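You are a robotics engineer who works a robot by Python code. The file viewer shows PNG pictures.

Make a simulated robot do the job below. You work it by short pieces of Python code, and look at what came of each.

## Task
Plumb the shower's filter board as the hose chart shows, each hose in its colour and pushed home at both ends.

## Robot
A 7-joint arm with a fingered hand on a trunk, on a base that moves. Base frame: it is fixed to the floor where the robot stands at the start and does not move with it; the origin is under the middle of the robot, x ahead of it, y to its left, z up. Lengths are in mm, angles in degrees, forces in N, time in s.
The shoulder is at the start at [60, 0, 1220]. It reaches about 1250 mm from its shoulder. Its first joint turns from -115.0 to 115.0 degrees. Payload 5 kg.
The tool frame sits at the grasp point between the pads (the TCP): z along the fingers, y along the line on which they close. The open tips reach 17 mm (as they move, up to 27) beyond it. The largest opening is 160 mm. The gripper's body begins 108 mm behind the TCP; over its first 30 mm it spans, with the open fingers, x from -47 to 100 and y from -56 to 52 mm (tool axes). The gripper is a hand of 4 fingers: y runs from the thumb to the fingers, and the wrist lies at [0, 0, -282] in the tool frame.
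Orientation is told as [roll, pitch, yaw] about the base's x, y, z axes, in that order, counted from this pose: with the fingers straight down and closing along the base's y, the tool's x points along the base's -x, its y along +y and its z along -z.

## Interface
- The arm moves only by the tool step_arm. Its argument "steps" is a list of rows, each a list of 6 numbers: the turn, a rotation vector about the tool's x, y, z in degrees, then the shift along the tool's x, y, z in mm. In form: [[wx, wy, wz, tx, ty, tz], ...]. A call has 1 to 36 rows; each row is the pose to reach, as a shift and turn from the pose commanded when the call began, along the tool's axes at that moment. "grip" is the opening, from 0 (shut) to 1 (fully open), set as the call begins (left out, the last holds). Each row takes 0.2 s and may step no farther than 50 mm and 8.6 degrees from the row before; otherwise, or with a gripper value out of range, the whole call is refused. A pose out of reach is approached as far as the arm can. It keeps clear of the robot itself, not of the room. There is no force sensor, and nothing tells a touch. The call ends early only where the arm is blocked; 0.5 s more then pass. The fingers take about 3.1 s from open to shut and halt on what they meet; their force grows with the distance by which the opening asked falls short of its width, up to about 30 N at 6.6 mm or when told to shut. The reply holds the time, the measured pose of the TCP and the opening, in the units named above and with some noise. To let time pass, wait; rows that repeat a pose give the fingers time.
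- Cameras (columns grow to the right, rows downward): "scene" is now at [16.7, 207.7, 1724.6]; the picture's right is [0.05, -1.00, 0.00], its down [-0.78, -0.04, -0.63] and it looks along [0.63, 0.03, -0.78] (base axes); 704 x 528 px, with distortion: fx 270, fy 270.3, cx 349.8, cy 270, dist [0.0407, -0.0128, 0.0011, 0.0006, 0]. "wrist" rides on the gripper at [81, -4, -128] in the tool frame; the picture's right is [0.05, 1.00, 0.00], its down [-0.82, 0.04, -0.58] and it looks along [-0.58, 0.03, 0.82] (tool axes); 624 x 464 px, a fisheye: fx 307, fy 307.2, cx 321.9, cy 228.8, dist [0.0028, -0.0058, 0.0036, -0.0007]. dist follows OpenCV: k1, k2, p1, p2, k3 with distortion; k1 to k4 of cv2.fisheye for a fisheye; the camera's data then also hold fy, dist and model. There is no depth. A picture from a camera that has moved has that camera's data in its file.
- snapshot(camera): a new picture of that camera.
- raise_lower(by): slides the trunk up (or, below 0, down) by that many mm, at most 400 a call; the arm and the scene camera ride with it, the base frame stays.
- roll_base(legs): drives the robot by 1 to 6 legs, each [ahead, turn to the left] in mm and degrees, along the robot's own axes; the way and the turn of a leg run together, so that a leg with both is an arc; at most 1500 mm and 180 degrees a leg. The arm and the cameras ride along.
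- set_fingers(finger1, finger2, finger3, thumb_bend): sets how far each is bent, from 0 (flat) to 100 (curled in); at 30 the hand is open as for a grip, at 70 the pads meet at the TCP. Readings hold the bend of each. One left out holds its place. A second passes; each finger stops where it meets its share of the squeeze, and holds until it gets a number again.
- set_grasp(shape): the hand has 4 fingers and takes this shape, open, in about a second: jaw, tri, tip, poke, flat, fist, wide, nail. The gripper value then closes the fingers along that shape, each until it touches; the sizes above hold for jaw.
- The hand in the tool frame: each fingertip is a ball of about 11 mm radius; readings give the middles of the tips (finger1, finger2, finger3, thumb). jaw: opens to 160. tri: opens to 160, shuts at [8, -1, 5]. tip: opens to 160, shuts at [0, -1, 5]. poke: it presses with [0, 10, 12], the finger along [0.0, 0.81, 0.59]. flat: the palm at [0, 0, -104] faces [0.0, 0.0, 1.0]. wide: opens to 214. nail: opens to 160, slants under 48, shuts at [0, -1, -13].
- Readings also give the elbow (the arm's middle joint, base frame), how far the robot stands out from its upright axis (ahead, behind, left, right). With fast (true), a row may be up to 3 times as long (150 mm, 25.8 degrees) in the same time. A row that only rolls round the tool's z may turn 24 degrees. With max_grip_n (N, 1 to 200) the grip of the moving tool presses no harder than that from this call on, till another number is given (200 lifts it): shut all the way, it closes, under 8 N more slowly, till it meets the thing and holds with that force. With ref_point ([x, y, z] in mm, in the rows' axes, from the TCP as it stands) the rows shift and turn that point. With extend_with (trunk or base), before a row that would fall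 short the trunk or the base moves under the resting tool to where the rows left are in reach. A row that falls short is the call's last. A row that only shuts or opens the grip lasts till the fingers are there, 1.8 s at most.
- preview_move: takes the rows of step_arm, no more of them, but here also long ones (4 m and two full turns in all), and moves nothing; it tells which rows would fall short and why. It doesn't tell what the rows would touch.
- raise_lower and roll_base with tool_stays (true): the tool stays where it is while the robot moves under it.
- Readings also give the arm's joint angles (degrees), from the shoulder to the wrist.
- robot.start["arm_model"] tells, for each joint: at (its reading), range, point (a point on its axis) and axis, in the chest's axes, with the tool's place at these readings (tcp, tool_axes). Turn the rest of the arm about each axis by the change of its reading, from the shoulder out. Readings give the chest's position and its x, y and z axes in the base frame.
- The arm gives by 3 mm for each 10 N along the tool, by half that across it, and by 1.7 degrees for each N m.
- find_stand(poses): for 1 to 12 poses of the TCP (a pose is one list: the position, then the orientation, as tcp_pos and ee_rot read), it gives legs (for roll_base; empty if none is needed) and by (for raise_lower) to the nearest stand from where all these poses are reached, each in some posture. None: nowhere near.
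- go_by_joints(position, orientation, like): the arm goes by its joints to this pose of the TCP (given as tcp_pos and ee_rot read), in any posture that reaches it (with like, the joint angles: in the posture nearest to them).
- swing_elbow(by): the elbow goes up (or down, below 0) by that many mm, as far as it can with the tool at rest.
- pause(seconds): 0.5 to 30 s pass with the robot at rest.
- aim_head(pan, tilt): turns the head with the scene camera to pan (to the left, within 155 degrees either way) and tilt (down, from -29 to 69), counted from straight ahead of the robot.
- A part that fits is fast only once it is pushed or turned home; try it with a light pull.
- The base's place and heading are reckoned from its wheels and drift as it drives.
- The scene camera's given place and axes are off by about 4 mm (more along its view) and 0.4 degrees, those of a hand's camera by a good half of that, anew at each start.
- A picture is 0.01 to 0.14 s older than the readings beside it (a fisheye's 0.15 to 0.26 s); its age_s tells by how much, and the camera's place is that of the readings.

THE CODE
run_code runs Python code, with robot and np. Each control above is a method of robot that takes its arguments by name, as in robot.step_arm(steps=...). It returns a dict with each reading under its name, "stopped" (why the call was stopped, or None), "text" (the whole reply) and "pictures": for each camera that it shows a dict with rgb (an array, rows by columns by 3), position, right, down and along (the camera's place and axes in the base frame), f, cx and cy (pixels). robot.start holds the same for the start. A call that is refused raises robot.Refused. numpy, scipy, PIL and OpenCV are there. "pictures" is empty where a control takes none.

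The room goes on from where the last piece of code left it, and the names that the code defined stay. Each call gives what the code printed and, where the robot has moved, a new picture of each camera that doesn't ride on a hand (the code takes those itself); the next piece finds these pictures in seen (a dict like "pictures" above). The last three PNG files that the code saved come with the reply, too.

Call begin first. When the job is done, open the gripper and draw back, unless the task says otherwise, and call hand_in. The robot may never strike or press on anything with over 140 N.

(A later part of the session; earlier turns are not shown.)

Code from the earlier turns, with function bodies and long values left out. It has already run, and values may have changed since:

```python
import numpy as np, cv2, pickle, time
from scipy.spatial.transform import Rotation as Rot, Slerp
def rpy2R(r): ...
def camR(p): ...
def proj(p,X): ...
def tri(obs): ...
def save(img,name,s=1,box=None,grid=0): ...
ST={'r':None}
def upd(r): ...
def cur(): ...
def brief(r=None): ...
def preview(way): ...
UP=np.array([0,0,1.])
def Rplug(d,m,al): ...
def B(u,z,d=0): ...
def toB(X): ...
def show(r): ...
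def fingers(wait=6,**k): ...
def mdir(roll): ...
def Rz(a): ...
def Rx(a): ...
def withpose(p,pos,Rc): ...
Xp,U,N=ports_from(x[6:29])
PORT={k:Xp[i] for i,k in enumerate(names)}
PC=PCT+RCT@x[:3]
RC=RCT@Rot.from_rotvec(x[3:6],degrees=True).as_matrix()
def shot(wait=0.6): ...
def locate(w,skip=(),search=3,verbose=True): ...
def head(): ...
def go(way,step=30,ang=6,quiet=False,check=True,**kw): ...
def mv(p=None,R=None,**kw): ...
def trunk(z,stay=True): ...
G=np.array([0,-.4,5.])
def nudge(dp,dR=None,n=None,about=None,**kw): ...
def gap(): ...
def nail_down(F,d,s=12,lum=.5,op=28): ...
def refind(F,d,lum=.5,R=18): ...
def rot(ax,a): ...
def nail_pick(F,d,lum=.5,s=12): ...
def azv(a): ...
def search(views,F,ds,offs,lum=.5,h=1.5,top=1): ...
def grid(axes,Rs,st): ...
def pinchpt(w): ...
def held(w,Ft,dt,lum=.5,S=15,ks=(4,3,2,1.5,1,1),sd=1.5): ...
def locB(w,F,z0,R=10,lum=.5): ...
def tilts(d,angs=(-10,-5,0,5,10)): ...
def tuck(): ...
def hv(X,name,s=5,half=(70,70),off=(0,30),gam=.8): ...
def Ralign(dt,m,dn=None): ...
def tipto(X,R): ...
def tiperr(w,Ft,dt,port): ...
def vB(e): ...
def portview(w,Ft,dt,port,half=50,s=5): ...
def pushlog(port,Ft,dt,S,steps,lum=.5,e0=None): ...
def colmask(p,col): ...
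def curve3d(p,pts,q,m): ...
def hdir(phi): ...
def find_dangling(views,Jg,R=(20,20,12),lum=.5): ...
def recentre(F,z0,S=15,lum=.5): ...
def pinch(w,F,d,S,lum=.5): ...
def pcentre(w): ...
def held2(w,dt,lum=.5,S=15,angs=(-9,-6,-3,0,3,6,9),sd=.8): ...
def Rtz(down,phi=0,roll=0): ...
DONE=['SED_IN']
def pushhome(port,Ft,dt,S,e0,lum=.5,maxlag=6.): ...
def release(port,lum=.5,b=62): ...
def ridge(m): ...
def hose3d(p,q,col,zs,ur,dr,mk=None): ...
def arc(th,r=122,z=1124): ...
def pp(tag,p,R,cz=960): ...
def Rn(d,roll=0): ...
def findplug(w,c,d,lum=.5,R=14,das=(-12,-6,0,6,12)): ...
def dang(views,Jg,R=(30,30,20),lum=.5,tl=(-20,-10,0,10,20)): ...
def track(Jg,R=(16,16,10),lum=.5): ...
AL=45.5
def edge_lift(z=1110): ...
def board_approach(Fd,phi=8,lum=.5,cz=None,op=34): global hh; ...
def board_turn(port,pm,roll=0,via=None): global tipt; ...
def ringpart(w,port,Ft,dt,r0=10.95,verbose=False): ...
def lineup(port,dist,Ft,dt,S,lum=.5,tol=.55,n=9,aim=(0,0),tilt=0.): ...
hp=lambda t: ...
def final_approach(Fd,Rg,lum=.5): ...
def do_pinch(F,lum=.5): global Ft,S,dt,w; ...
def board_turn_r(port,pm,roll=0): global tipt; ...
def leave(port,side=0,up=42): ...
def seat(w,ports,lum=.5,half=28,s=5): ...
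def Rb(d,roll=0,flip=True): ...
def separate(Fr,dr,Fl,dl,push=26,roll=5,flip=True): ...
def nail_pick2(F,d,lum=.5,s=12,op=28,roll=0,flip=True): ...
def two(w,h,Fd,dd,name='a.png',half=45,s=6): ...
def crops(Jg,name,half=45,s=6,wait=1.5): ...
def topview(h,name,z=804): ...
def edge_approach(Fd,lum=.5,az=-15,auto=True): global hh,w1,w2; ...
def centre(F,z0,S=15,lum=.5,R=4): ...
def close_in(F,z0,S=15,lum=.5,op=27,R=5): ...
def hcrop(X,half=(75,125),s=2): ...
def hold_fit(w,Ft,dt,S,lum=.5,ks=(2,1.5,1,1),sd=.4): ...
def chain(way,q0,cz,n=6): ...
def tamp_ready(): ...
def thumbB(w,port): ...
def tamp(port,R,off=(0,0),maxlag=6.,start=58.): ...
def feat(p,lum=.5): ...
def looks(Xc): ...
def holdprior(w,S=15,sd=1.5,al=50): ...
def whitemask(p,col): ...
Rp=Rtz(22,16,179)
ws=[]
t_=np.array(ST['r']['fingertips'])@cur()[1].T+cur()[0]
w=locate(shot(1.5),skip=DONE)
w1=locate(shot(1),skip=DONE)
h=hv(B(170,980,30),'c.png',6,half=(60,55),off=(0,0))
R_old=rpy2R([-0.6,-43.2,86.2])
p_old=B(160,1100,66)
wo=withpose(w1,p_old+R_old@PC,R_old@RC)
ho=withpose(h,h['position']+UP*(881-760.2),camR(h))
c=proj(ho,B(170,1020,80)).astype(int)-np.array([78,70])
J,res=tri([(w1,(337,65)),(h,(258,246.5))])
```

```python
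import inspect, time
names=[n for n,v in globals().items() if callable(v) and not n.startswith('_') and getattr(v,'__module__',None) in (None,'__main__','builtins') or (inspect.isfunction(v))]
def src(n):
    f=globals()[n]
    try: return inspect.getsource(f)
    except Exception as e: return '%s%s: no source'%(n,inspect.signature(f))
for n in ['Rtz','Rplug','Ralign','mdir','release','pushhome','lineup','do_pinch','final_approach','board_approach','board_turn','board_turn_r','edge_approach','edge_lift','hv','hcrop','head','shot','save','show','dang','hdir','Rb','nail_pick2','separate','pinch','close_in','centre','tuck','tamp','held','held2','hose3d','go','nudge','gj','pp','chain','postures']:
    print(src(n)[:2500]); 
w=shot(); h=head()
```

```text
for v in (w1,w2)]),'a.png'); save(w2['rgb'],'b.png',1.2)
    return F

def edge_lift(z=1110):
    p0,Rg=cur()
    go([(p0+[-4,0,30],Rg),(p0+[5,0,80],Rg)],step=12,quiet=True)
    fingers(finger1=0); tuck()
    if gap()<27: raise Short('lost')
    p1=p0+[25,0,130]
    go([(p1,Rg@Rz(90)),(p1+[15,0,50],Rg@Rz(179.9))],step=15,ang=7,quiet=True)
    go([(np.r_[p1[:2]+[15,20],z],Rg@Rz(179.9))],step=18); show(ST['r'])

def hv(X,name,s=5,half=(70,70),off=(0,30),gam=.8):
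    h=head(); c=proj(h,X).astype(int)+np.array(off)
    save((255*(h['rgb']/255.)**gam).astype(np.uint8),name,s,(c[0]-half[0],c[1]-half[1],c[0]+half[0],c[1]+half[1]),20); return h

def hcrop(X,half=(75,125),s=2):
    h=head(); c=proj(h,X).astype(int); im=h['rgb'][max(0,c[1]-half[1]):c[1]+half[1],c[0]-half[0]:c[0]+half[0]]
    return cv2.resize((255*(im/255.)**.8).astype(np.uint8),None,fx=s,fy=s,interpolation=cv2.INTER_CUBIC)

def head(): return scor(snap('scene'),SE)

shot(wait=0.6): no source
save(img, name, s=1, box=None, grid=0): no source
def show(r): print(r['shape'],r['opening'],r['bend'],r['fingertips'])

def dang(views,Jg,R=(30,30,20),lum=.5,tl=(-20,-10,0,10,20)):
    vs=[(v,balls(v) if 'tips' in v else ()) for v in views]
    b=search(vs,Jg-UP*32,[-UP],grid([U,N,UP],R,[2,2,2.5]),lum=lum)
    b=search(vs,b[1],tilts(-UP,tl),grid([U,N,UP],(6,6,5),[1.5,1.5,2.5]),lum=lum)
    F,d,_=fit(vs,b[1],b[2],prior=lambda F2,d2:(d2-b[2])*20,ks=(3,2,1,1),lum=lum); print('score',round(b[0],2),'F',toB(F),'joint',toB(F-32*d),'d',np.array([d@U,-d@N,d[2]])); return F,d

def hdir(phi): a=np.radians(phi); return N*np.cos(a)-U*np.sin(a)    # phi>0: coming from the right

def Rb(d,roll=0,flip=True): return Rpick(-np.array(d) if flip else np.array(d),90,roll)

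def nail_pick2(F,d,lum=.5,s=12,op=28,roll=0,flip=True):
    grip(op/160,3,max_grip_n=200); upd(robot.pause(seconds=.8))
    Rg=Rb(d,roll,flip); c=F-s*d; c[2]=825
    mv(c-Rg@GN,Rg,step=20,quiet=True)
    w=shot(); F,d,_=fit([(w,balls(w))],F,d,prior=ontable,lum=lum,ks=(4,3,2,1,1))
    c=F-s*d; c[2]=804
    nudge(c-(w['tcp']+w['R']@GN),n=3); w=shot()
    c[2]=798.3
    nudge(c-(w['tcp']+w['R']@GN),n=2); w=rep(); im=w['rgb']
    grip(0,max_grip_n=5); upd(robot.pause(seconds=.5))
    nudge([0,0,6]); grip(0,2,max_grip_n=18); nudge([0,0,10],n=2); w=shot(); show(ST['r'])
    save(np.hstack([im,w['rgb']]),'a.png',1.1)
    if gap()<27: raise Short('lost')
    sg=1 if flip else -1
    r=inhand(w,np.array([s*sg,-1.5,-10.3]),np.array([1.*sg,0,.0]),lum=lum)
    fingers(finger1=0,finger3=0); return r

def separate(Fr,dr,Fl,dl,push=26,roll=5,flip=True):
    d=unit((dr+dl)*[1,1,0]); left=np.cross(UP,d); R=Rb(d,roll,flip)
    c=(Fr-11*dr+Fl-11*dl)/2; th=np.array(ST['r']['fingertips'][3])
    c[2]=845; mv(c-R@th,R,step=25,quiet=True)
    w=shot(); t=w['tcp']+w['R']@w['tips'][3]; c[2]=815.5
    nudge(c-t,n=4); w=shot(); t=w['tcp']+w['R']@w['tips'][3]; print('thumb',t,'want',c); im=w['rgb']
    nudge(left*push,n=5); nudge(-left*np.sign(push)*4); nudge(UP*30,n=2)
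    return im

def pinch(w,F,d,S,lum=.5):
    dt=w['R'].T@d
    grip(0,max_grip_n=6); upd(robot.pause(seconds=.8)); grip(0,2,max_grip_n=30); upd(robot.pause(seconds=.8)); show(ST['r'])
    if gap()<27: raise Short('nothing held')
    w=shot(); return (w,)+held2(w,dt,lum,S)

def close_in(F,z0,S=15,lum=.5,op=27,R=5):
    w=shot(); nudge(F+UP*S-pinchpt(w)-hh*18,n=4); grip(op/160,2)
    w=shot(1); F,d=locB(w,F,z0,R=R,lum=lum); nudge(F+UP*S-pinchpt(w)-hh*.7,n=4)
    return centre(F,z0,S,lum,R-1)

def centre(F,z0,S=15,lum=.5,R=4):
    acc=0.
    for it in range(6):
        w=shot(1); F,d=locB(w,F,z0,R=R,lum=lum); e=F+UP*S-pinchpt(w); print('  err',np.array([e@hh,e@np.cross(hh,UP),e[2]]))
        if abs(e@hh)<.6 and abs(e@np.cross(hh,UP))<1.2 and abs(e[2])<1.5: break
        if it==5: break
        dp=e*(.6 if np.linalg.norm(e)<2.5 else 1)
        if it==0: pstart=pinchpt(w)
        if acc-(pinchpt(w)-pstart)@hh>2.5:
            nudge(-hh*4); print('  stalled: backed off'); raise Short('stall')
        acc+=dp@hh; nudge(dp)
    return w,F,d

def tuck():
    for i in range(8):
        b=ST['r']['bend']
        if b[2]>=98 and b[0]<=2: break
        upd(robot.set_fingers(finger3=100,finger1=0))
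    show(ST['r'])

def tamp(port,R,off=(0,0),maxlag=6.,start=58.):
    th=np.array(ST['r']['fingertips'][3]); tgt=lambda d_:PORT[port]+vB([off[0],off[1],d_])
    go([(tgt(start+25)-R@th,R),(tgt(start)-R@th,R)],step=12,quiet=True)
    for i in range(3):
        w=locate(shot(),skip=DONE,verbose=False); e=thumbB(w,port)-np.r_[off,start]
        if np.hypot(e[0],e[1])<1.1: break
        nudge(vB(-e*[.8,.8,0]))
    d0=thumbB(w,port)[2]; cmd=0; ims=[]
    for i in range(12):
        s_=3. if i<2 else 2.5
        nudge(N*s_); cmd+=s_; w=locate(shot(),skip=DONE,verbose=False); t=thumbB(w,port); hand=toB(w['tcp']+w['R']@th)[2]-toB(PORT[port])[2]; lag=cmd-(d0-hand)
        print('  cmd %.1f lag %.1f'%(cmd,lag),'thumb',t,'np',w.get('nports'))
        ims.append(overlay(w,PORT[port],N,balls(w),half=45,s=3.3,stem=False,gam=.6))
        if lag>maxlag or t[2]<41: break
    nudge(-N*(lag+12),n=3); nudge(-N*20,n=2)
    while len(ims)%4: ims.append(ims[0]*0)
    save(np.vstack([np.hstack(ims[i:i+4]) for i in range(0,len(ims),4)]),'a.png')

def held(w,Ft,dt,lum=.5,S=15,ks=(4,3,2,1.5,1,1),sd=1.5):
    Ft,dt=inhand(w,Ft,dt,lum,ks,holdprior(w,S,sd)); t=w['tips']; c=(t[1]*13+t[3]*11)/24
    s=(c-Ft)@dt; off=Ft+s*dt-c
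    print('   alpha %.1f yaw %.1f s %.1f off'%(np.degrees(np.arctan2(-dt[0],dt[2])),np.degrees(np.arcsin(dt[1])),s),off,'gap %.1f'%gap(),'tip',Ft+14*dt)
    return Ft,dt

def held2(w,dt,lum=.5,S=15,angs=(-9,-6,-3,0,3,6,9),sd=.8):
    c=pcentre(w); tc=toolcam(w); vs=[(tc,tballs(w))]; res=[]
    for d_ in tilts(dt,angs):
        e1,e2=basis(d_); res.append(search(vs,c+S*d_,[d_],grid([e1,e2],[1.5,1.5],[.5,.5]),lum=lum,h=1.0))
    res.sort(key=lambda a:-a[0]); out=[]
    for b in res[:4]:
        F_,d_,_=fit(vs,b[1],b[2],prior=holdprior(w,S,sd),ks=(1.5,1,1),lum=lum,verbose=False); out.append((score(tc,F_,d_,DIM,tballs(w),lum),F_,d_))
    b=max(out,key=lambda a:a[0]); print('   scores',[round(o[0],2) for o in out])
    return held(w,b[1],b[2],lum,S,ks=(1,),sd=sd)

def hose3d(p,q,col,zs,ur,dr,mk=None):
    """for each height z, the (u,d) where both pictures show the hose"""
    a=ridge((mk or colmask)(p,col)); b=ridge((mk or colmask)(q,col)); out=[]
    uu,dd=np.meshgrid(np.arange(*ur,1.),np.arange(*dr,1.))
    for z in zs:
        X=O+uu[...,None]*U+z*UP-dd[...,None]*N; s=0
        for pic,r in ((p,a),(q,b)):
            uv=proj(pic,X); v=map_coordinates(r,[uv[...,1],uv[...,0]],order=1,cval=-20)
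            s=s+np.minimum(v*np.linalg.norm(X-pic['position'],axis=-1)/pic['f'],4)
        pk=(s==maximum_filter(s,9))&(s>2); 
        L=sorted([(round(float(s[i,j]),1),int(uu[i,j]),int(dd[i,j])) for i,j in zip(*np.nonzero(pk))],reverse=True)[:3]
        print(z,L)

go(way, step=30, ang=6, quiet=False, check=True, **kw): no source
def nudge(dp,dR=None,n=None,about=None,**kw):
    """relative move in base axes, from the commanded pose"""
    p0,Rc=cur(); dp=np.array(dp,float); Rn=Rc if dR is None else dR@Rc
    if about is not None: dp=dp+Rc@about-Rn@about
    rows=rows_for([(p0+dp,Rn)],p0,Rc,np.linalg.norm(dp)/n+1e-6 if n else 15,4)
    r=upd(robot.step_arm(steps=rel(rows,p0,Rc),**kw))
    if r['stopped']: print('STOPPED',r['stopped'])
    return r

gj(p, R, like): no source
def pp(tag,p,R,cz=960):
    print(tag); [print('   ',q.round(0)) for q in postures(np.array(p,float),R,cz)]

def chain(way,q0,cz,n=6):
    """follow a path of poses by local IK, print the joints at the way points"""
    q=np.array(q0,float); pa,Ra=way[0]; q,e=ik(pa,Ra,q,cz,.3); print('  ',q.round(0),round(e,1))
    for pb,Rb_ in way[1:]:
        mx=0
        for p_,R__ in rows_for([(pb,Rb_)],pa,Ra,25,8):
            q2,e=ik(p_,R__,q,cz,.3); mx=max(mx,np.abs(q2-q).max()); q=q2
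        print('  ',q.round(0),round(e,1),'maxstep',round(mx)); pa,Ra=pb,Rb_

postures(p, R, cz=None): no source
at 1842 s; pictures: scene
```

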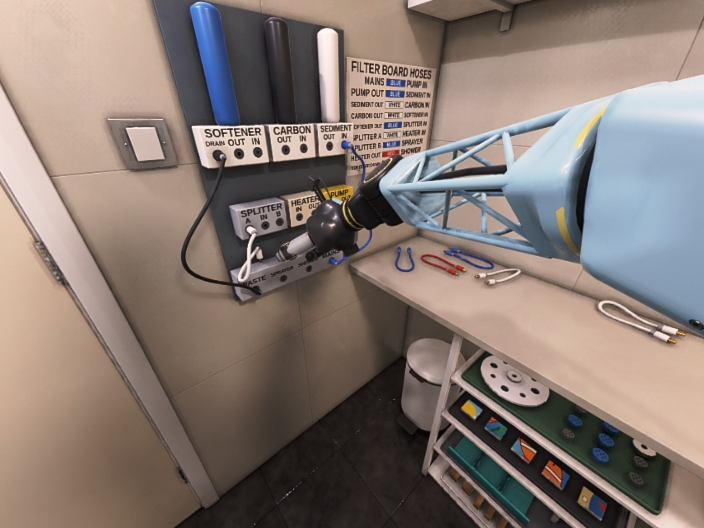

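```python
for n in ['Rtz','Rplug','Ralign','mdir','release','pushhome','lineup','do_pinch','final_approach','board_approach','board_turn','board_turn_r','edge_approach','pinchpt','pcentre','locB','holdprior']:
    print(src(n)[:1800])
hv(B(170,990,20),'b.png',s=6,half=(70,70),off=(0,0)); save(w['rgb'],'a.png',1.5)
```

```text
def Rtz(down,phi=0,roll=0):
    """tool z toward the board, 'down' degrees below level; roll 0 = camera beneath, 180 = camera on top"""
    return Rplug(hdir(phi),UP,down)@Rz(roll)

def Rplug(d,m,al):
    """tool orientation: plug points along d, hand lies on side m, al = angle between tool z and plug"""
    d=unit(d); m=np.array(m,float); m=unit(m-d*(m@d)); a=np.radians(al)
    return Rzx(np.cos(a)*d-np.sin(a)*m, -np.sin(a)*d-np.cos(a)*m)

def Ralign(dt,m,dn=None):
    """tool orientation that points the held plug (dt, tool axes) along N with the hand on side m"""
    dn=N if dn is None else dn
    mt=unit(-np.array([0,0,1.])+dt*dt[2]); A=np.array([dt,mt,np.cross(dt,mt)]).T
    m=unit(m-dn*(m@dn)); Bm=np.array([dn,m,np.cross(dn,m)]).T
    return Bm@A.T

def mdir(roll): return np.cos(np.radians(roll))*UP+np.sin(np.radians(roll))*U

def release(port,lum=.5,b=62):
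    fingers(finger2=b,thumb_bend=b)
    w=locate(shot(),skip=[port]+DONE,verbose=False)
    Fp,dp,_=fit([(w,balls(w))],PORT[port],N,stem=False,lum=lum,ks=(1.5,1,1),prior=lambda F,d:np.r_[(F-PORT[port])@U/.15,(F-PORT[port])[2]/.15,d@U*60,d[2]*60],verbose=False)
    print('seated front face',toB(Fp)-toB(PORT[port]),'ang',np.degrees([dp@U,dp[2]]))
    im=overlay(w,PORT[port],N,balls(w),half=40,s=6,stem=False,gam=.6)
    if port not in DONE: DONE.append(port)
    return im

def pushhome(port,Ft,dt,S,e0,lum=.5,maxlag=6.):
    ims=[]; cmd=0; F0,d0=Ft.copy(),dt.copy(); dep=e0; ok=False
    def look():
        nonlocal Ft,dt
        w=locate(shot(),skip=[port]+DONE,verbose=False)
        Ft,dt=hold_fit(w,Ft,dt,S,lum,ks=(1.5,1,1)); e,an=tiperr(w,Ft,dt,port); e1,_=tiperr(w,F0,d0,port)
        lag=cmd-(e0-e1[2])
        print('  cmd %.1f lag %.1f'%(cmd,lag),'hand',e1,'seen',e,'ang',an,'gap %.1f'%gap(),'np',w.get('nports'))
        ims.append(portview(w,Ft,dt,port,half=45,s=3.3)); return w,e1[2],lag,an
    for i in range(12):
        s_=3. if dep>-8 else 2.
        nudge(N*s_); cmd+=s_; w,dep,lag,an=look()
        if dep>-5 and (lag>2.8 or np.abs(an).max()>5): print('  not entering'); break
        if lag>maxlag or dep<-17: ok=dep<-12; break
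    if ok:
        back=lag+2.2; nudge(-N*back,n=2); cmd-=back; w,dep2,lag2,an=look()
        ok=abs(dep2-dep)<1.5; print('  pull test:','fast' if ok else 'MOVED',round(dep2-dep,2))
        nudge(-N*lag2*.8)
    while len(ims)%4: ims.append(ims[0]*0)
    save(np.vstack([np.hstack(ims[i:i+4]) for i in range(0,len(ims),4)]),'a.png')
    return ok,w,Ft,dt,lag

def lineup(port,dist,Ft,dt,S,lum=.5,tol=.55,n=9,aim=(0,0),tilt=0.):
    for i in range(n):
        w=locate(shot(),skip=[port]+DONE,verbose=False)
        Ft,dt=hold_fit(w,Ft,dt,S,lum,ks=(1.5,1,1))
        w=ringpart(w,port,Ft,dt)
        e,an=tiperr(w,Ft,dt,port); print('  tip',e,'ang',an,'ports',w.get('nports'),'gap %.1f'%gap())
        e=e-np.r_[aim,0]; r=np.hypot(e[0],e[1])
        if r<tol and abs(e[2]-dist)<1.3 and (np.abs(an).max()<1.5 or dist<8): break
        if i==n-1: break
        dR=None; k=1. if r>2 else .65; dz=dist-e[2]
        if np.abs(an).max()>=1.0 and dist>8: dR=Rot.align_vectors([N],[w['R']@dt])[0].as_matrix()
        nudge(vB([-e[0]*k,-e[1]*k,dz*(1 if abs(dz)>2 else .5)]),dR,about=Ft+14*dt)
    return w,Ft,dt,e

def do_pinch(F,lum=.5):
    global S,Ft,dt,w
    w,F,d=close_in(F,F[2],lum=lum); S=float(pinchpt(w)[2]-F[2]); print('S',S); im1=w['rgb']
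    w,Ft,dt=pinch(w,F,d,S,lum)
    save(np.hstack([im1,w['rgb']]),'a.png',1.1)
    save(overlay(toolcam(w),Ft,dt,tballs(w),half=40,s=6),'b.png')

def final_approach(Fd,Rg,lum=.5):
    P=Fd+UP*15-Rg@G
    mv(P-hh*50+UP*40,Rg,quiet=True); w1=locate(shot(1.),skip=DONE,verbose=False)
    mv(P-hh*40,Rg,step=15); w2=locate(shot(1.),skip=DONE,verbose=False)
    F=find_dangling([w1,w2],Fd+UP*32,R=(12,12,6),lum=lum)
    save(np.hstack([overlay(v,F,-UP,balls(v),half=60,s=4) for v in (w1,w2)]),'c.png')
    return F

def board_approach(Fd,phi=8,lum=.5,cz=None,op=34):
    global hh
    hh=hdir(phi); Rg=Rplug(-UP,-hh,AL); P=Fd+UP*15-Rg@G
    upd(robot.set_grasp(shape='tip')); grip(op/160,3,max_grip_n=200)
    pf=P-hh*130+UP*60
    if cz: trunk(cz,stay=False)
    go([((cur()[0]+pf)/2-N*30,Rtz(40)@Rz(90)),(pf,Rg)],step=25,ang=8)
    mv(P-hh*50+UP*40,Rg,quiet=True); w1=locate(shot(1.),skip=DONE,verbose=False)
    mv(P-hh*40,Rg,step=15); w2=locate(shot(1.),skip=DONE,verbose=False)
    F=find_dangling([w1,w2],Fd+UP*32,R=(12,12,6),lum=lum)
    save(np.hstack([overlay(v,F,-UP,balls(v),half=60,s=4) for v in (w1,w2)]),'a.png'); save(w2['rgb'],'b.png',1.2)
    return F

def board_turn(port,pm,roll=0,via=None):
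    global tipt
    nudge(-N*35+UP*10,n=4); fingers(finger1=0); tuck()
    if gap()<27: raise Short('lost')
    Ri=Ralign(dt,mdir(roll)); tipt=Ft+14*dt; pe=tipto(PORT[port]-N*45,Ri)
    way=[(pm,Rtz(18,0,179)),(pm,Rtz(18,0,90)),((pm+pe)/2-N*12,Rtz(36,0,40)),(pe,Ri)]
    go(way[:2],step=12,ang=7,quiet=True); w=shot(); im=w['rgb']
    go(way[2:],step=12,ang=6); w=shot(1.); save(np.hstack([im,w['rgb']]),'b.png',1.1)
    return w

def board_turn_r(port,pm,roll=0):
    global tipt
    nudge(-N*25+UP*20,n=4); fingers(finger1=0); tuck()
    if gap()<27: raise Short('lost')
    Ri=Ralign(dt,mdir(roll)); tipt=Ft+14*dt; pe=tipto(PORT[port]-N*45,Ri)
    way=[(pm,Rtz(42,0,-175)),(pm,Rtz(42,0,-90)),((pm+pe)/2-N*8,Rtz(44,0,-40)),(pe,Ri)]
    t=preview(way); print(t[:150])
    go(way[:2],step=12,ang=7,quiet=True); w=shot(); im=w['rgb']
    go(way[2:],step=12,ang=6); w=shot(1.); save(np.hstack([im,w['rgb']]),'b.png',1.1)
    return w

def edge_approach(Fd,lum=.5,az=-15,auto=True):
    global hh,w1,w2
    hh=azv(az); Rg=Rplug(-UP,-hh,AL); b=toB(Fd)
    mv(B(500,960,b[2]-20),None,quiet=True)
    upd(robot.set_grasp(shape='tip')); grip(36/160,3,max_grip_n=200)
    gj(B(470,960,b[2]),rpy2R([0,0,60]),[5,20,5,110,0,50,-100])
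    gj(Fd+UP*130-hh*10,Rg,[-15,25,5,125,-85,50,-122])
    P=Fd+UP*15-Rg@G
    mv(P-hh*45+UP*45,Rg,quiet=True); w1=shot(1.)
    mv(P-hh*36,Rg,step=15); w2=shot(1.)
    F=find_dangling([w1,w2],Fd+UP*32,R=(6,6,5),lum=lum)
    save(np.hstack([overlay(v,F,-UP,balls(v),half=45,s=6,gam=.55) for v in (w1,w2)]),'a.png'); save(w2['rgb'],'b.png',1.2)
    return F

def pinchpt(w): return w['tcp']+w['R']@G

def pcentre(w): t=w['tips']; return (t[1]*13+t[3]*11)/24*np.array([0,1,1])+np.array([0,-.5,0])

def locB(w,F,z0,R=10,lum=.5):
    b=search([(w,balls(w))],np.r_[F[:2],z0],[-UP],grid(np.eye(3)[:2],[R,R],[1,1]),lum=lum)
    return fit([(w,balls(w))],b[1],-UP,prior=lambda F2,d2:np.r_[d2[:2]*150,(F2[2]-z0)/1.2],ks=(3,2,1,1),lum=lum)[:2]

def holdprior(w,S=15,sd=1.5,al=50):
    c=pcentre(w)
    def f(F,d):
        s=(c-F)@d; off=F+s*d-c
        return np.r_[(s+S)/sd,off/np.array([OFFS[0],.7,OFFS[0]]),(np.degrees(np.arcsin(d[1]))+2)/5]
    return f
at 1842 s; pictures: b.png, a.png
```

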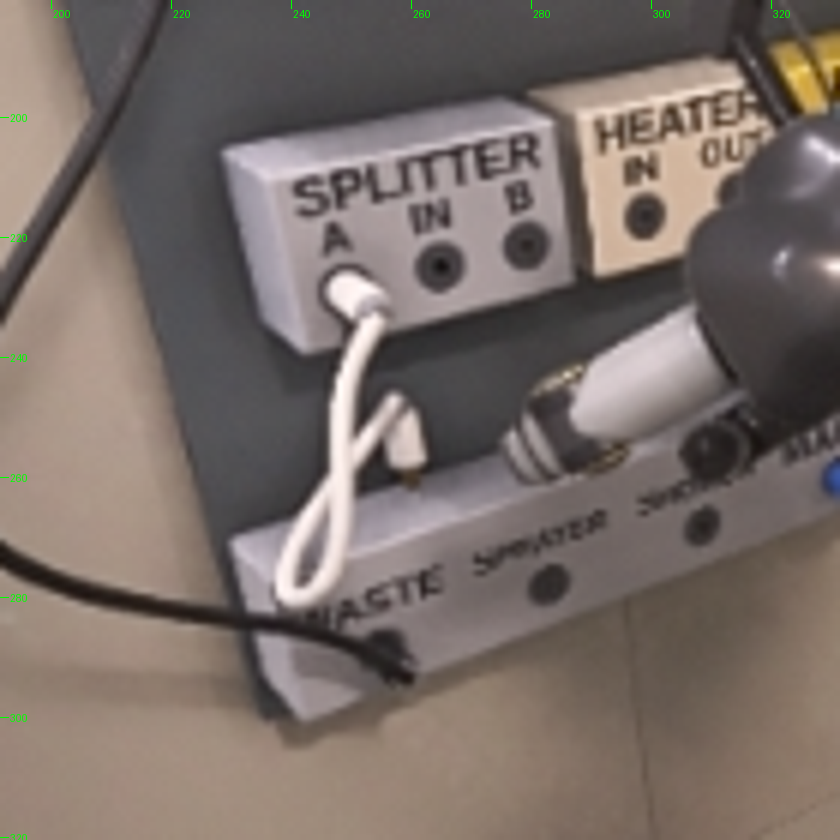

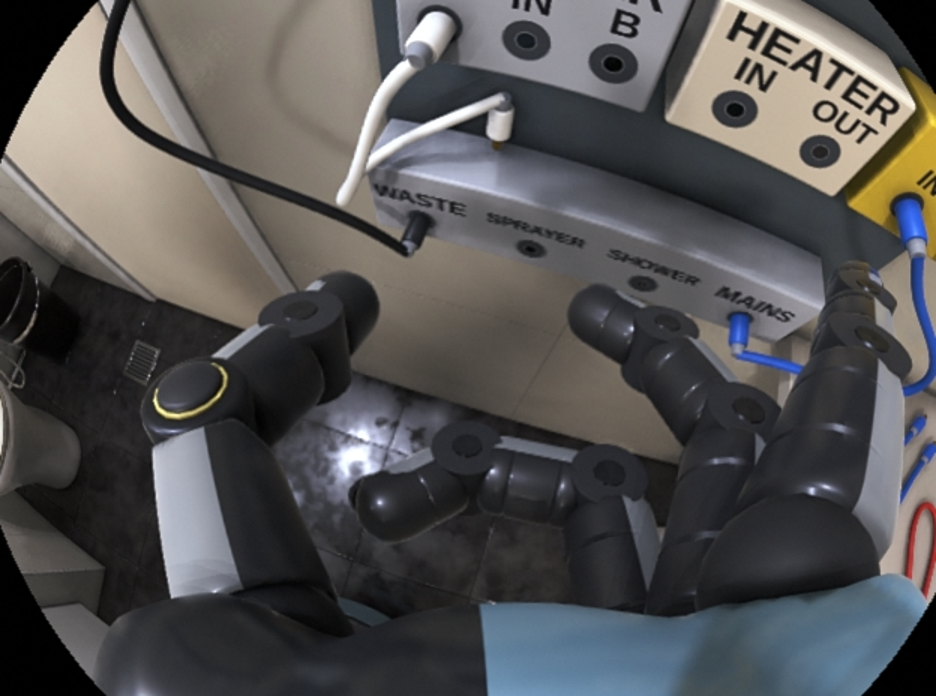

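```python
show(ST['r']); print(G, AL, ST['r'].keys())
tips=np.array(ST['r']['fingertips'])
def Rspin(roll,al=22): return Rplug(N,mdir(roll),al)@Rz(179.9)
P=PORT['SPL_A']-N*15
for al in (15,25):
  for roll in (50,25,0,-25,-50):
    R=Rspin(roll,al); p=P-R@G
    print(al,roll,'f1',toB(p+R@tips[0]).round(0),'f3',toB(p+R@tips[2]).round(0),'cam',toB(p+R@[81,-4,-128]).round(0))
q=ST['r'].get('joints') or ST['r'].get('joint_angles'); print(q)
```

```text
fingers 163.6 [0.0, 56.0, 100.0, 52.0] [[30.0, 126.5, -16.4], [0.3, 38.4, 6.6], [-29.8, -25.6, -52.3], [0.8, -48.8, 4.0]]
[ 0.  -0.4  5. ] 45.5 dict_keys(['stopped', 'text', 'clock', 'tcp_pos', 'ee_rot', 'opening', 'shape', 'bend', 'fingertips', 'joint angles', 'elbow', 'trunk travel left (down, up)', 'robot x, y, heading', 'stands out', 'chest position', 'chest axes', 'head pan, tilt', 'pictures'])
15 50 f1 [264. 975.  28.] f3 [ 129. 1060.   78.] cam [ 239. 1125.  123.]
15 25 f1 [ 285. 1028.   28.] f3 [ 127. 1048.   78.] cam [ 200. 1153.  123.]
15 0 f1 [ 282. 1084.   28.] f3 [ 130. 1036.   78.] cam [ 152. 1162.  123.]
15 -25 f1 [ 256. 1135.   28.] f3 [ 139. 1026.   78.] cam [ 105. 1150.  123.]
15 -50 f1 [ 210. 1169.   28.] f3 [ 150. 1021.   78.] cam [  67. 1119.  123.]
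25 50 f1 [265. 976.  22.] f3 [ 137. 1067.   80.] cam [ 252. 1136.  101.]
25 25 f1 [ 286. 1029.   22.] f3 [ 132. 1058.   80.] cam [ 207. 1169.  101.]
25 0 f1 [ 282. 1086.   22.] f3 [ 130. 1047.   80.] cam [ 152. 1179.  101.]
25 -25 f1 [ 255. 1136.   22.] f3 [ 134. 1036.   80.] cam [  97. 1166.  101.]
25 -50 f1 [ 209. 1170.   22.] f3 [ 142. 1029.   80.] cam [  54. 1130.  101.]
None
at 1842 s; pictures: none, as the robot has not moved
```

```python
q=ST['r']['joint angles']; print(q, ST['r']['chest position'])
def Pspin(port,roll,al=22,off=0,S=15):
    R=Rspin(roll,al); return (PORT[port]-N*S-R@G-R[:,2]*off,R)
for cz in (760,820,880):
    print(cz); chain([cur(),Pspin('SPL_A',45,off=60),Pspin('SPL_A',45),Pspin('SPL_A',20),Pspin('SPL_A',0),Pspin('SPL_A',-25),Pspin('SPL_A',-50)],q,cz)
print(robot.start['arm_model'] if 0 else [ (j['range']) for j in robot.start['arm_model']['joints']] if isinstance(robot.start['arm_model'],dict) and 'joints' in robot.start['arm_model'] else robot.start['arm_model'])
```

```text
[2.9, -8.4, 18.9, 112.0, 55.4, 40.9, 19.4] [58.3, -202.8, 760.1]
760
   [  3.  -8.  19. 112.  55.  41.  19.] 0.0
   [ -1.  -7.  20. 116.  94.  35.  34.] 0.3 maxstep 7
   [ -3.  -0.  23. 112.  98.  29.  29.] 0.2 maxstep 2
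   [ -5.  -2.  25. 111.  83.  17.  23.] 0.3 maxstep 4
   [ -5.  -3.  29. 111.  65.   7.  24.] 2.0 maxstep 7
   [ 36.  -9.  69. 112.  46.   1.  25.] 3.5 maxstep 17
   [ 47. -17.  79. 114.  39.  -7.  18.] 0.1 maxstep 6
820
   [  2.  -7.  19. 118.  62.  36.  10.] 0.8
   [ -2.  -4.  20. 122. 105.  35.  20.] 0.3 maxstep 7
   [ -4.   3.  22. 117. 111.  30.  14.] 0.2 maxstep 2
   [ -7.   0.  24. 116. 107.  17.  -3.] 0.5 maxstep 5
   [ -8.  -0.  26. 116. 115.   6. -27.] 4.2 maxstep 10
   [ -8.  -0.  33. 116.  64. -11.   3.] 6.8 maxstep 31
   [-10.   2.  35. 119.  56. -27. -10.] 0.3 maxstep 7
880
   [  1.  -4.  19. 123.  72.  32.  -2.] 2.1
   [ -1.  -0.  21. 127. 116.  37.   6.] 0.3 maxstep 7
   [ -5.   6.  23. 122. 122.  32.  -1.] 0.2 maxstep 2
   [ -9.   4.  22. 121. 128.  20. -26.] 1.0 maxstep 8
   [-17.   3.  18. 121. 155.  12. -68.] 4.1 maxstep 17
   [-112.   14.  -80.  122.  164.   15.  -88.] 5.8 maxstep 55
   [-112.   32.  -87.  123.  164.   23.  -96.] 22.1 maxstep 5
{'at': [-22.97, 13.71, 38.54, 77.23, -8.51, 91.92, -29.56], 'range': [[-112.0, 112.0], [-18.0, 155.0], [-147.0, 147.0], [2.0, 147.0], [-164.0, 164.0], [-115.0, 115.0], [-172.0, 172.0]], 'point': [[60.0, -0.2, -99.9], [60.0, -0.3, 0.1], [92.6, 13.6, 145.6], [188.6, 83.4, 477.1], [266.2, 207.1, 524.8], [420.8, 479.4, 535.6], [420.8, 479.5, 465.6]], 'axis': [[0.0, 0.0002, -1.0], [-0.3903, 0.9207, 0.0002], [0.2181, 0.0923, 0.9715], [-0.8626, 0.4839, 0.1477], [0.4935, 0.8691, 0.0342], [-0.8696, 0.4938, -0.0002], [0.0005, 0.0006, -1.0]], 'slides': [False, False, False, False, False, False, False], 'tcp': [420.9, 479.6, 253.8], 'tool_axes': [[-1.0, 0.0004, -0.0005], [0.0004, 1.0, 0.0006], [0.0005, 0.0006, -1.0]]}
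at 1842 s; pictures: none, as the robot has not moved
```

```python
for cz,al in ((700,30),(760,33),(660,25),(700,36)):
    print(cz,al); chain([cur(),Pspin('SPL_A',45,al,off=60),Pspin('SPL_A',45,al),Pspin('SPL_A',20,al),Pspin('SPL_A',0,al),Pspin('SPL_A',-25,al),Pspin('SPL_A',-45,al)],q,cz)
    p,R=Pspin('SPL_A',0,al); print('f1',toB(p+R@tips[0]).round(0),'cam',toB(p+R@[81,-4,-128]).round(0))
```

```text
700 30
   [  4.  -9.  20. 105.  50.  46.  27.] 0.6
   [  3.  -5.  21. 103.  71.  45.  57.] 0.1 maxstep 5
   [ -0.   1.  24. 101.  70.  38.  57.] 0.1 maxstep 2
   [-2. -1. 27. 98. 44. 30. 63.] 0.6 maxstep 7
   [-3. -2. 31. 98. 15. 24. 74.] 1.1 maxstep 10
   [  0.  -3.  41. 100. -30.  23.  98.] 1.4 maxstep 12
   [  1.  -2.  46. 103. -65.  28. 115.] 1.0 maxstep 12
f1 [ 282. 1087.   18.] cam [ 152. 1186.   90.]
760 33
   [  3.  -8.  19. 112.  55.  41.  19.] 0.0
   [  2.  -2.  20. 107.  74.  45.  51.] 0.1 maxstep 5
   [ -1.   3.  23. 105.  74.  38.  50.] 0.1 maxstep 2
   [ -5.   1.  25. 103.  47.  28.  57.] 0.7 maxstep 8
   [ -7.  -1.  28. 103.  14.  21.  75.] 1.5 maxstep 13
   [ -8.  -1.  34. 104. -42.  23. 109.] 1.6 maxstep 14
   [-12.   1.  37. 107. -75.  31. 126.] 0.7 maxstep 13
f1 [ 282. 1087.   16.] cam [ 152. 1190.   82.]
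660 25
   [  5.  -9.  20. 100.  47.  49.  32.] 0.9
   [  3.  -7.  21. 103.  73.  41.  58.] 0.1 maxstep 4
   [  0.  -1.  25. 100.  72.  34.  58.] 0.1 maxstep 2
   [-0. -3. 28. 98. 47. 27. 61.] 0.5 maxstep 7
   [ 1. -4. 34. 97. 21. 22. 69.] 1.0 maxstep 9
   [ 11.  -5.  48.  99. -17.  19.  86.] 1.5 maxstep 10
   [ 29.  -9.  66. 101. -44.  17.  97.] 1.3 maxstep 10
f1 [ 282. 1086.   22.] cam [ 152. 1179.  101.]
700 36
   [  4.  -9.  20. 105.  50.  46.  27.] 0.6
   [ 4. -2. 21. 98. 64. 51. 63.] 0.1 maxstep 7
   [ 0.  3. 24. 96. 62. 44. 64.] 0.1 maxstep 2
   [-4.  1. 26. 93. 35. 37. 71.] 0.5 maxstep 8
   [-7.  0. 28. 93.  7. 33. 81.] 0.7 maxstep 10
   [-11.  -0.  32.  95. -32.  33.  99.] 0.7 maxstep 10
   [-14.   1.  35.  98. -61.  38. 111.] 0.6 maxstep 10
f1 [ 282. 1087.   15.] cam [ 152. 1193.   75.]
at 1842 s; pictures: none, as the robot has not moved
```

```python
mv(B(215,1060,150),None,quiet=True)
trunk(700,stay=True)
fingers(finger2=58,thumb_bend=58); show(ST['r'])
go([Pspin('SPL_A',45,30,off=70),Pspin('SPL_A',45,30,off=40)],step=15,ang=6)
w=locate(shot(1),skip=DONE); print(toB(pinchpt(w)), ST['r']['joint angles'])
save(w['rgb'],'a.png',1.5)
```

```text
he arm can: row 1
trunk travel left (down, up): [-110.0, 880.0]
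robot x, y, heading: [59.1, -203.4, 45.3]
stands out: [708.0, 310.0, 364.0, 350.0]
chest position: [56.5, -202.8, 757.1]
chest axes: [[0.7048, 0.7094, 0.0], [-0.7094, 0.7048, -0.0002], [-0.0002, 0.0001, 1.0]]
head pan, tilt: [0.1, 30.0]
Traceback (most recent call last):
  File "code209", line 2, in <module>
    trunk(700,stay=True)
    ~~~~~^^^^^^^^^^^^^^^
Short: trunk
at 1845 s; pictures: scene
```

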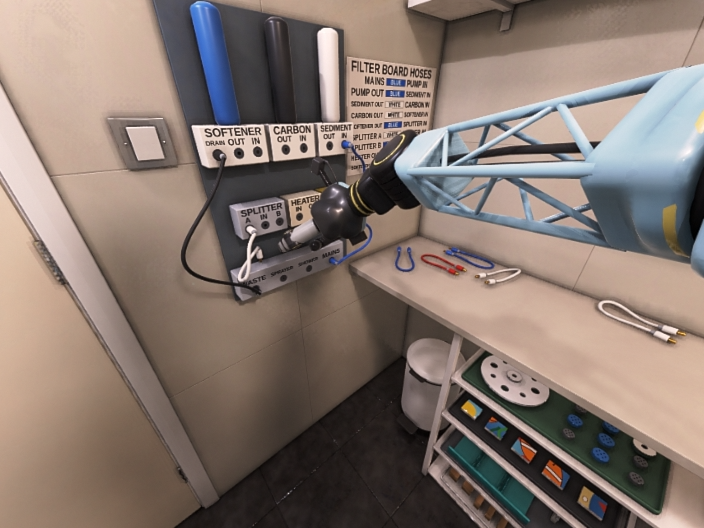

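```python
print(ST['r']['text']); print(toB(cur()[0]))
```

```text
clock: 1845.0
tcp_pos: [249.5, 432.4, 1060.6]
ee_rot: [1.5, 55.2, -78.6]
opening: 163.6
shape: fingers
bend: [0.0, 56.0, 100.0, 52.0]
fingertips: [[30.0, 126.5, -16.4], [0.0, 39.8, 5.4], [-29.8, -25.6, -52.3], [0.8, -48.8, 4.0]]
joint angles: [-19.5, -10.7, -1.7, 110.5, 47.1, 41.6, 27.0]
elbow: [80.1, -206.1, 1259.0]
out of reach, approached as far as the arm can: row 1
trunk travel left (down, up): [-110.0, 880.0]
robot x, y, heading: [59.1, -203.4, 45.3]
stands out: [708.0, 310.0, 364.0, 350.0]
chest position: [56.5, -202.8, 757.1]
chest axes: [[0.7048, 0.7094, 0.0], [-0.7094, 0.7048, -0.0002], [-0.0002, 0.0001, 1.0]]
head pan, tilt: [0.1, 30.0]
[ 214.26 1060.6   149.41]
at 1845 s; pictures: none, as the robot has not moved
```

```python
fingers(finger2=58,thumb_bend=58); show(ST['r'])
way=[Pspin('SPL_A',45,33,off=70),Pspin('SPL_A',45,33,off=40)]
print(preview(way+[Pspin('SPL_A',r_,33) for r_ in (45,20,0,-25,-45)])[:300])
go(way,step=15,ang=6)
w=locate(shot(1),skip=DONE); print(toB(pinchpt(w)), ST['r']['joint angles'])
save(w['rgb'],'a.png',1.5)
```

```text
fingers 154.1 [0.0, 57.0, 100.0, 57.0] [[30.0, 126.5, -16.4], [0.3, 36.3, 5.9], [-29.8, -25.6, -52.3], [0.0, -38.5, 4.1]]
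every row is in reach
fingertips at the last pose, as now bent (base frame): [[266.0, 565.0, 1165.0], [230.0, 570.0, 1076.0], [176.0, 510.0, 1036.0], [175.0, 573.0, 1023.0]]
t 1849.1 pos [ 217.3  534.8 1066.7] rot [ -61.3   36.4 -141.8] open 154.0 q [-21.2  -0.3  -1.1 105.9  73.2  42.8  51.4] elbow [ 116.1 -123.5 1257.9] chestz 757.1 stop None
ports 3 corr [-0.2  -0.26 -0.58 -0.02 -0.07  0.08] res 0.049
[ 171.07 1064.73   47.99] [-21.2, -0.4, -1.1, 106.0, 73.3, 42.8, 51.2]
at 1850 s; pictures: scene, a.png
```

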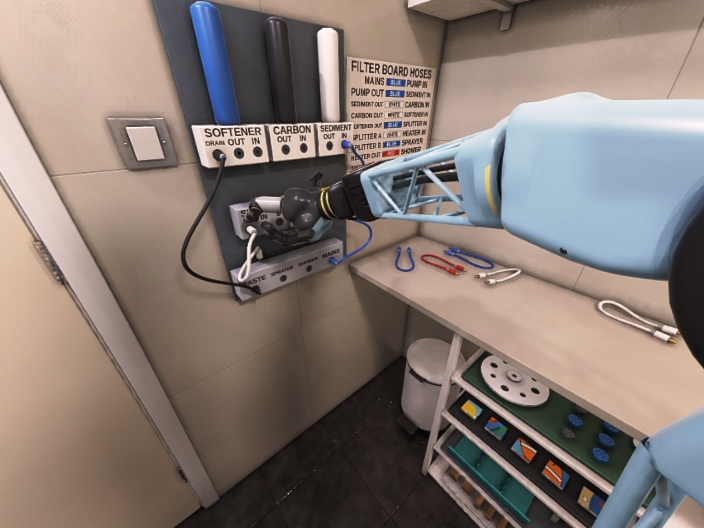

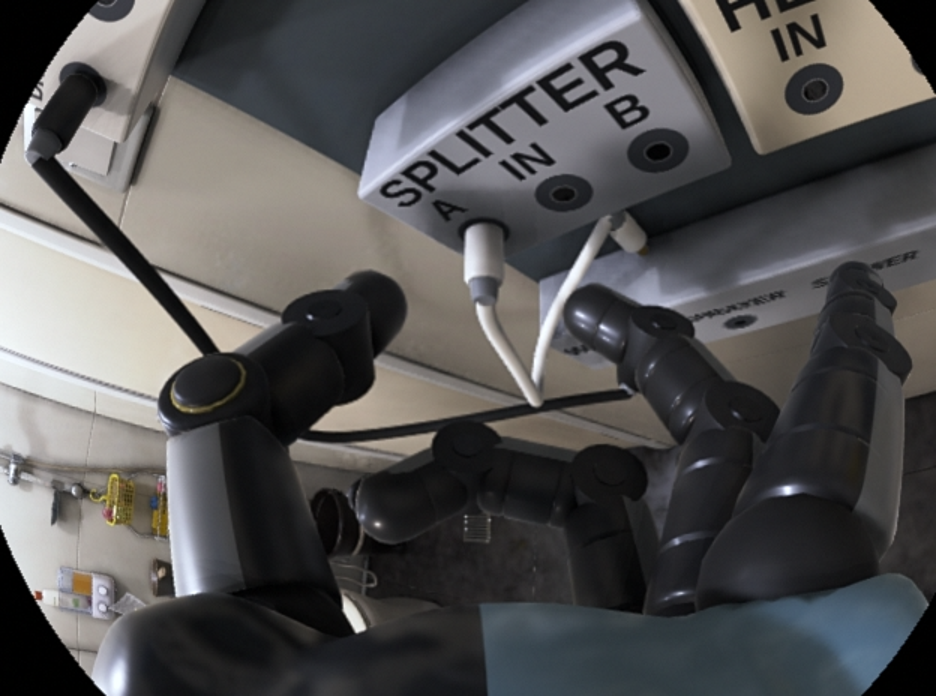

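```python
def to_seated(port,S=16.):
    tgt=PORT[port]-N*S
    w=locate(shot(),skip=DONE,verbose=False); nudge(tgt-pinchpt(w)-w['R'][:,2]*14,n=3)
    fingers(finger2=62,thumb_bend=62)
    for i in range(4):
        w=locate(shot(),skip=DONE,verbose=False); e=tgt-pinchpt(w); print('  err',np.array([e@U,e[2],-e@N]),w.get('nports'))
        if np.linalg.norm(e)<.8: break
        nudge(e*(1 if np.linalg.norm(e)>2.5 else .7),n=2 if np.linalg.norm(e)>5 else None)
    return w
w=to_seated('SPL_A'); im=w['rgb']
fingers(finger2=66,thumb_bend=66); show(ST['r'])
w=shot(); save(np.hstack([im,w['rgb']]),'a.png',1.1)
```

```text
err [ -5.78  -5.58 -12.3 ] 3
  err [ 1.15 -0.15  0.39] 2
  err [-0.22  0.01  0.56] 3
fingers 136.9 [0.0, 66.0, 100.0, 65.0] [[30.0, 126.5, -16.4], [0.4, 18.9, 5.4], [-29.8, -25.6, -52.3], [-0.5, -21.3, 3.5]]
at 1859 s; pictures: scene, a.png
```

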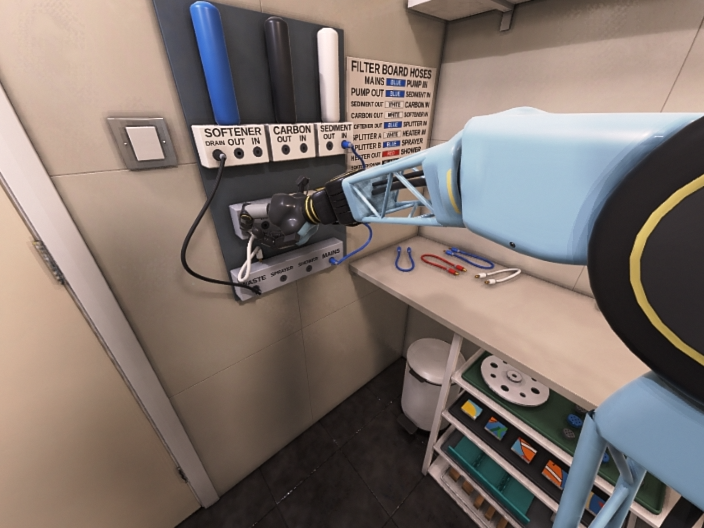

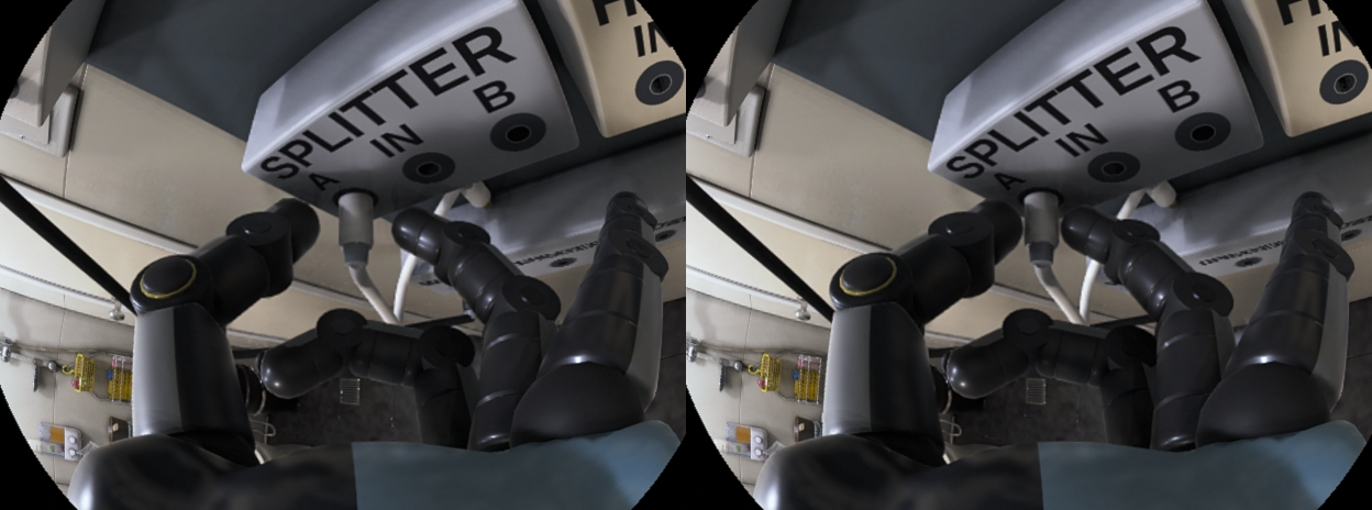

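```python
fingers(finger2=74,thumb_bend=74); show(ST['r']); print(gap())
def spin(deg,n=None):
    """counter-clockwise as seen from the front, about the pinch"""
    p0,R0=cur(); c=p0+R0@pcentre({'tips':np.array(ST['r']['fingertips'])})
    k=max(1,int(np.ceil(abs(deg)/4))); way=[]
    for i in range(1,k+1):
        dR=Rot.from_rotvec(-N*np.radians(deg*i/k)).as_matrix(); way.append((c+dR@(p0-c),dR@R0))
    return go(way,step=10,ang=4.5,quiet=True)
ims=[shot()['rgb']]; hs=[hcrop(B(170,990,20),(70,70),4)]
for i in range(2):
    spin(15); w=locate(shot(1),skip=DONE,verbose=False); e=PORT['SPL_A']-N*16-pinchpt(w); print(np.array([e@U,e[2],-e@N]),gap(),ST['r']['joint angles']); ims.append(w['rgb']); hs.append(hcrop(B(170,990,20),(70,70),4))
save(np.hstack(ims),'a.png',.9); save(np.hstack(hs),'b.png')
```

```text
fingers 129.9 [0.0, 66.0, 100.0, 69.0] [[30.0, 126.5, -16.4], [-0.5, 18.9, 6.8], [-29.8, -25.6, -52.3], [-0.5, -14.3, 3.9]]
33.326415948913564
[ 1.57 -1.15 -0.29] 33.326415948913564 [-24.7, 1.2, 1.8, 102.9, 59.9, 32.6, 52.8]
[ 2.32 -0.27 -0.3 ] 33.326415948913564 [-27.0, 0.1, 3.7, 102.2, 39.5, 26.2, 60.8]
at 1866 s; pictures: scene, a.png, b.png
```

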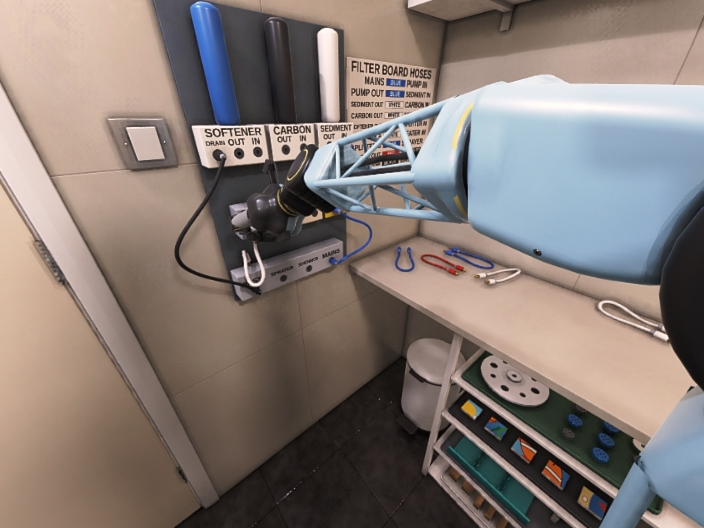

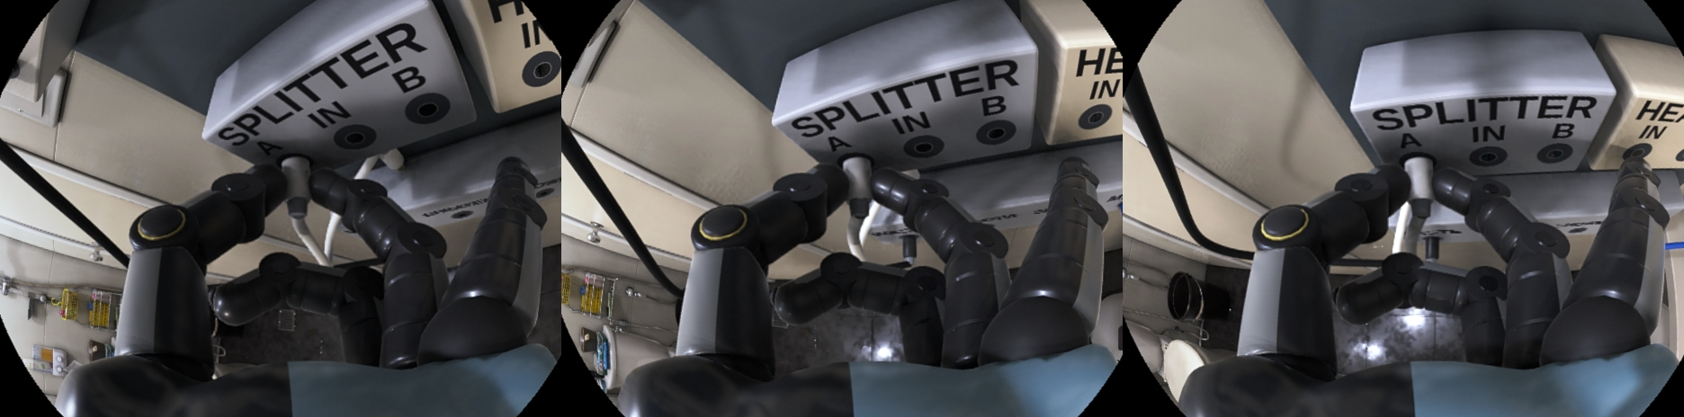

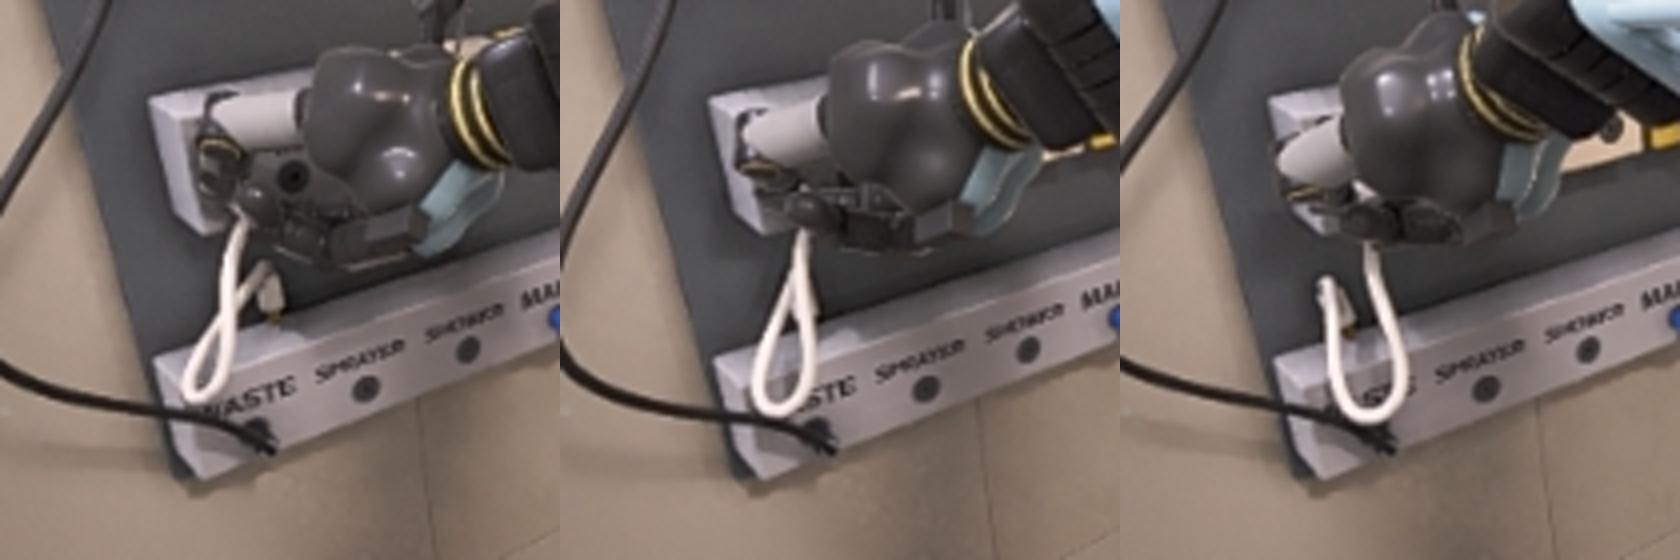

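```python
e=PORT['SPL_A']-N*16-pinchpt(w); print(e)
ims=[]; hs=[]
for i in range(3):
    spin(-18); w=locate(shot(1),skip=DONE,verbose=False); e=PORT['SPL_A']-N*16-pinchpt(w); print(np.array([e@U,e[2],-e@N]),gap(),ST['r']['joint angles']); ims.append(w['rgb']); hs.append(hcrop(B(170,990,20),(70,70),4))
save(np.hstack(ims),'a.png',.9); save(np.hstack(hs),'b.png')
```

```text
[ 2.34  0.11 -0.27]
[ 1.49 -1.61 -0.5 ] 33.326415948913564 [-24.0, 1.5, 1.7, 103.0, 62.8, 34.1, 52.4]
[ 0.55 -2.12 -0.31] 33.326415948913564 [-21.3, 3.4, 0.5, 105.0, 80.3, 42.7, 49.6]
[-0.74 -2.73 -0.73] 33.326415948913564 [-19.1, 5.5, 0.2, 108.0, 94.8, 50.8, 50.6]
at 1875 s; pictures: scene, a.png, b.png
```

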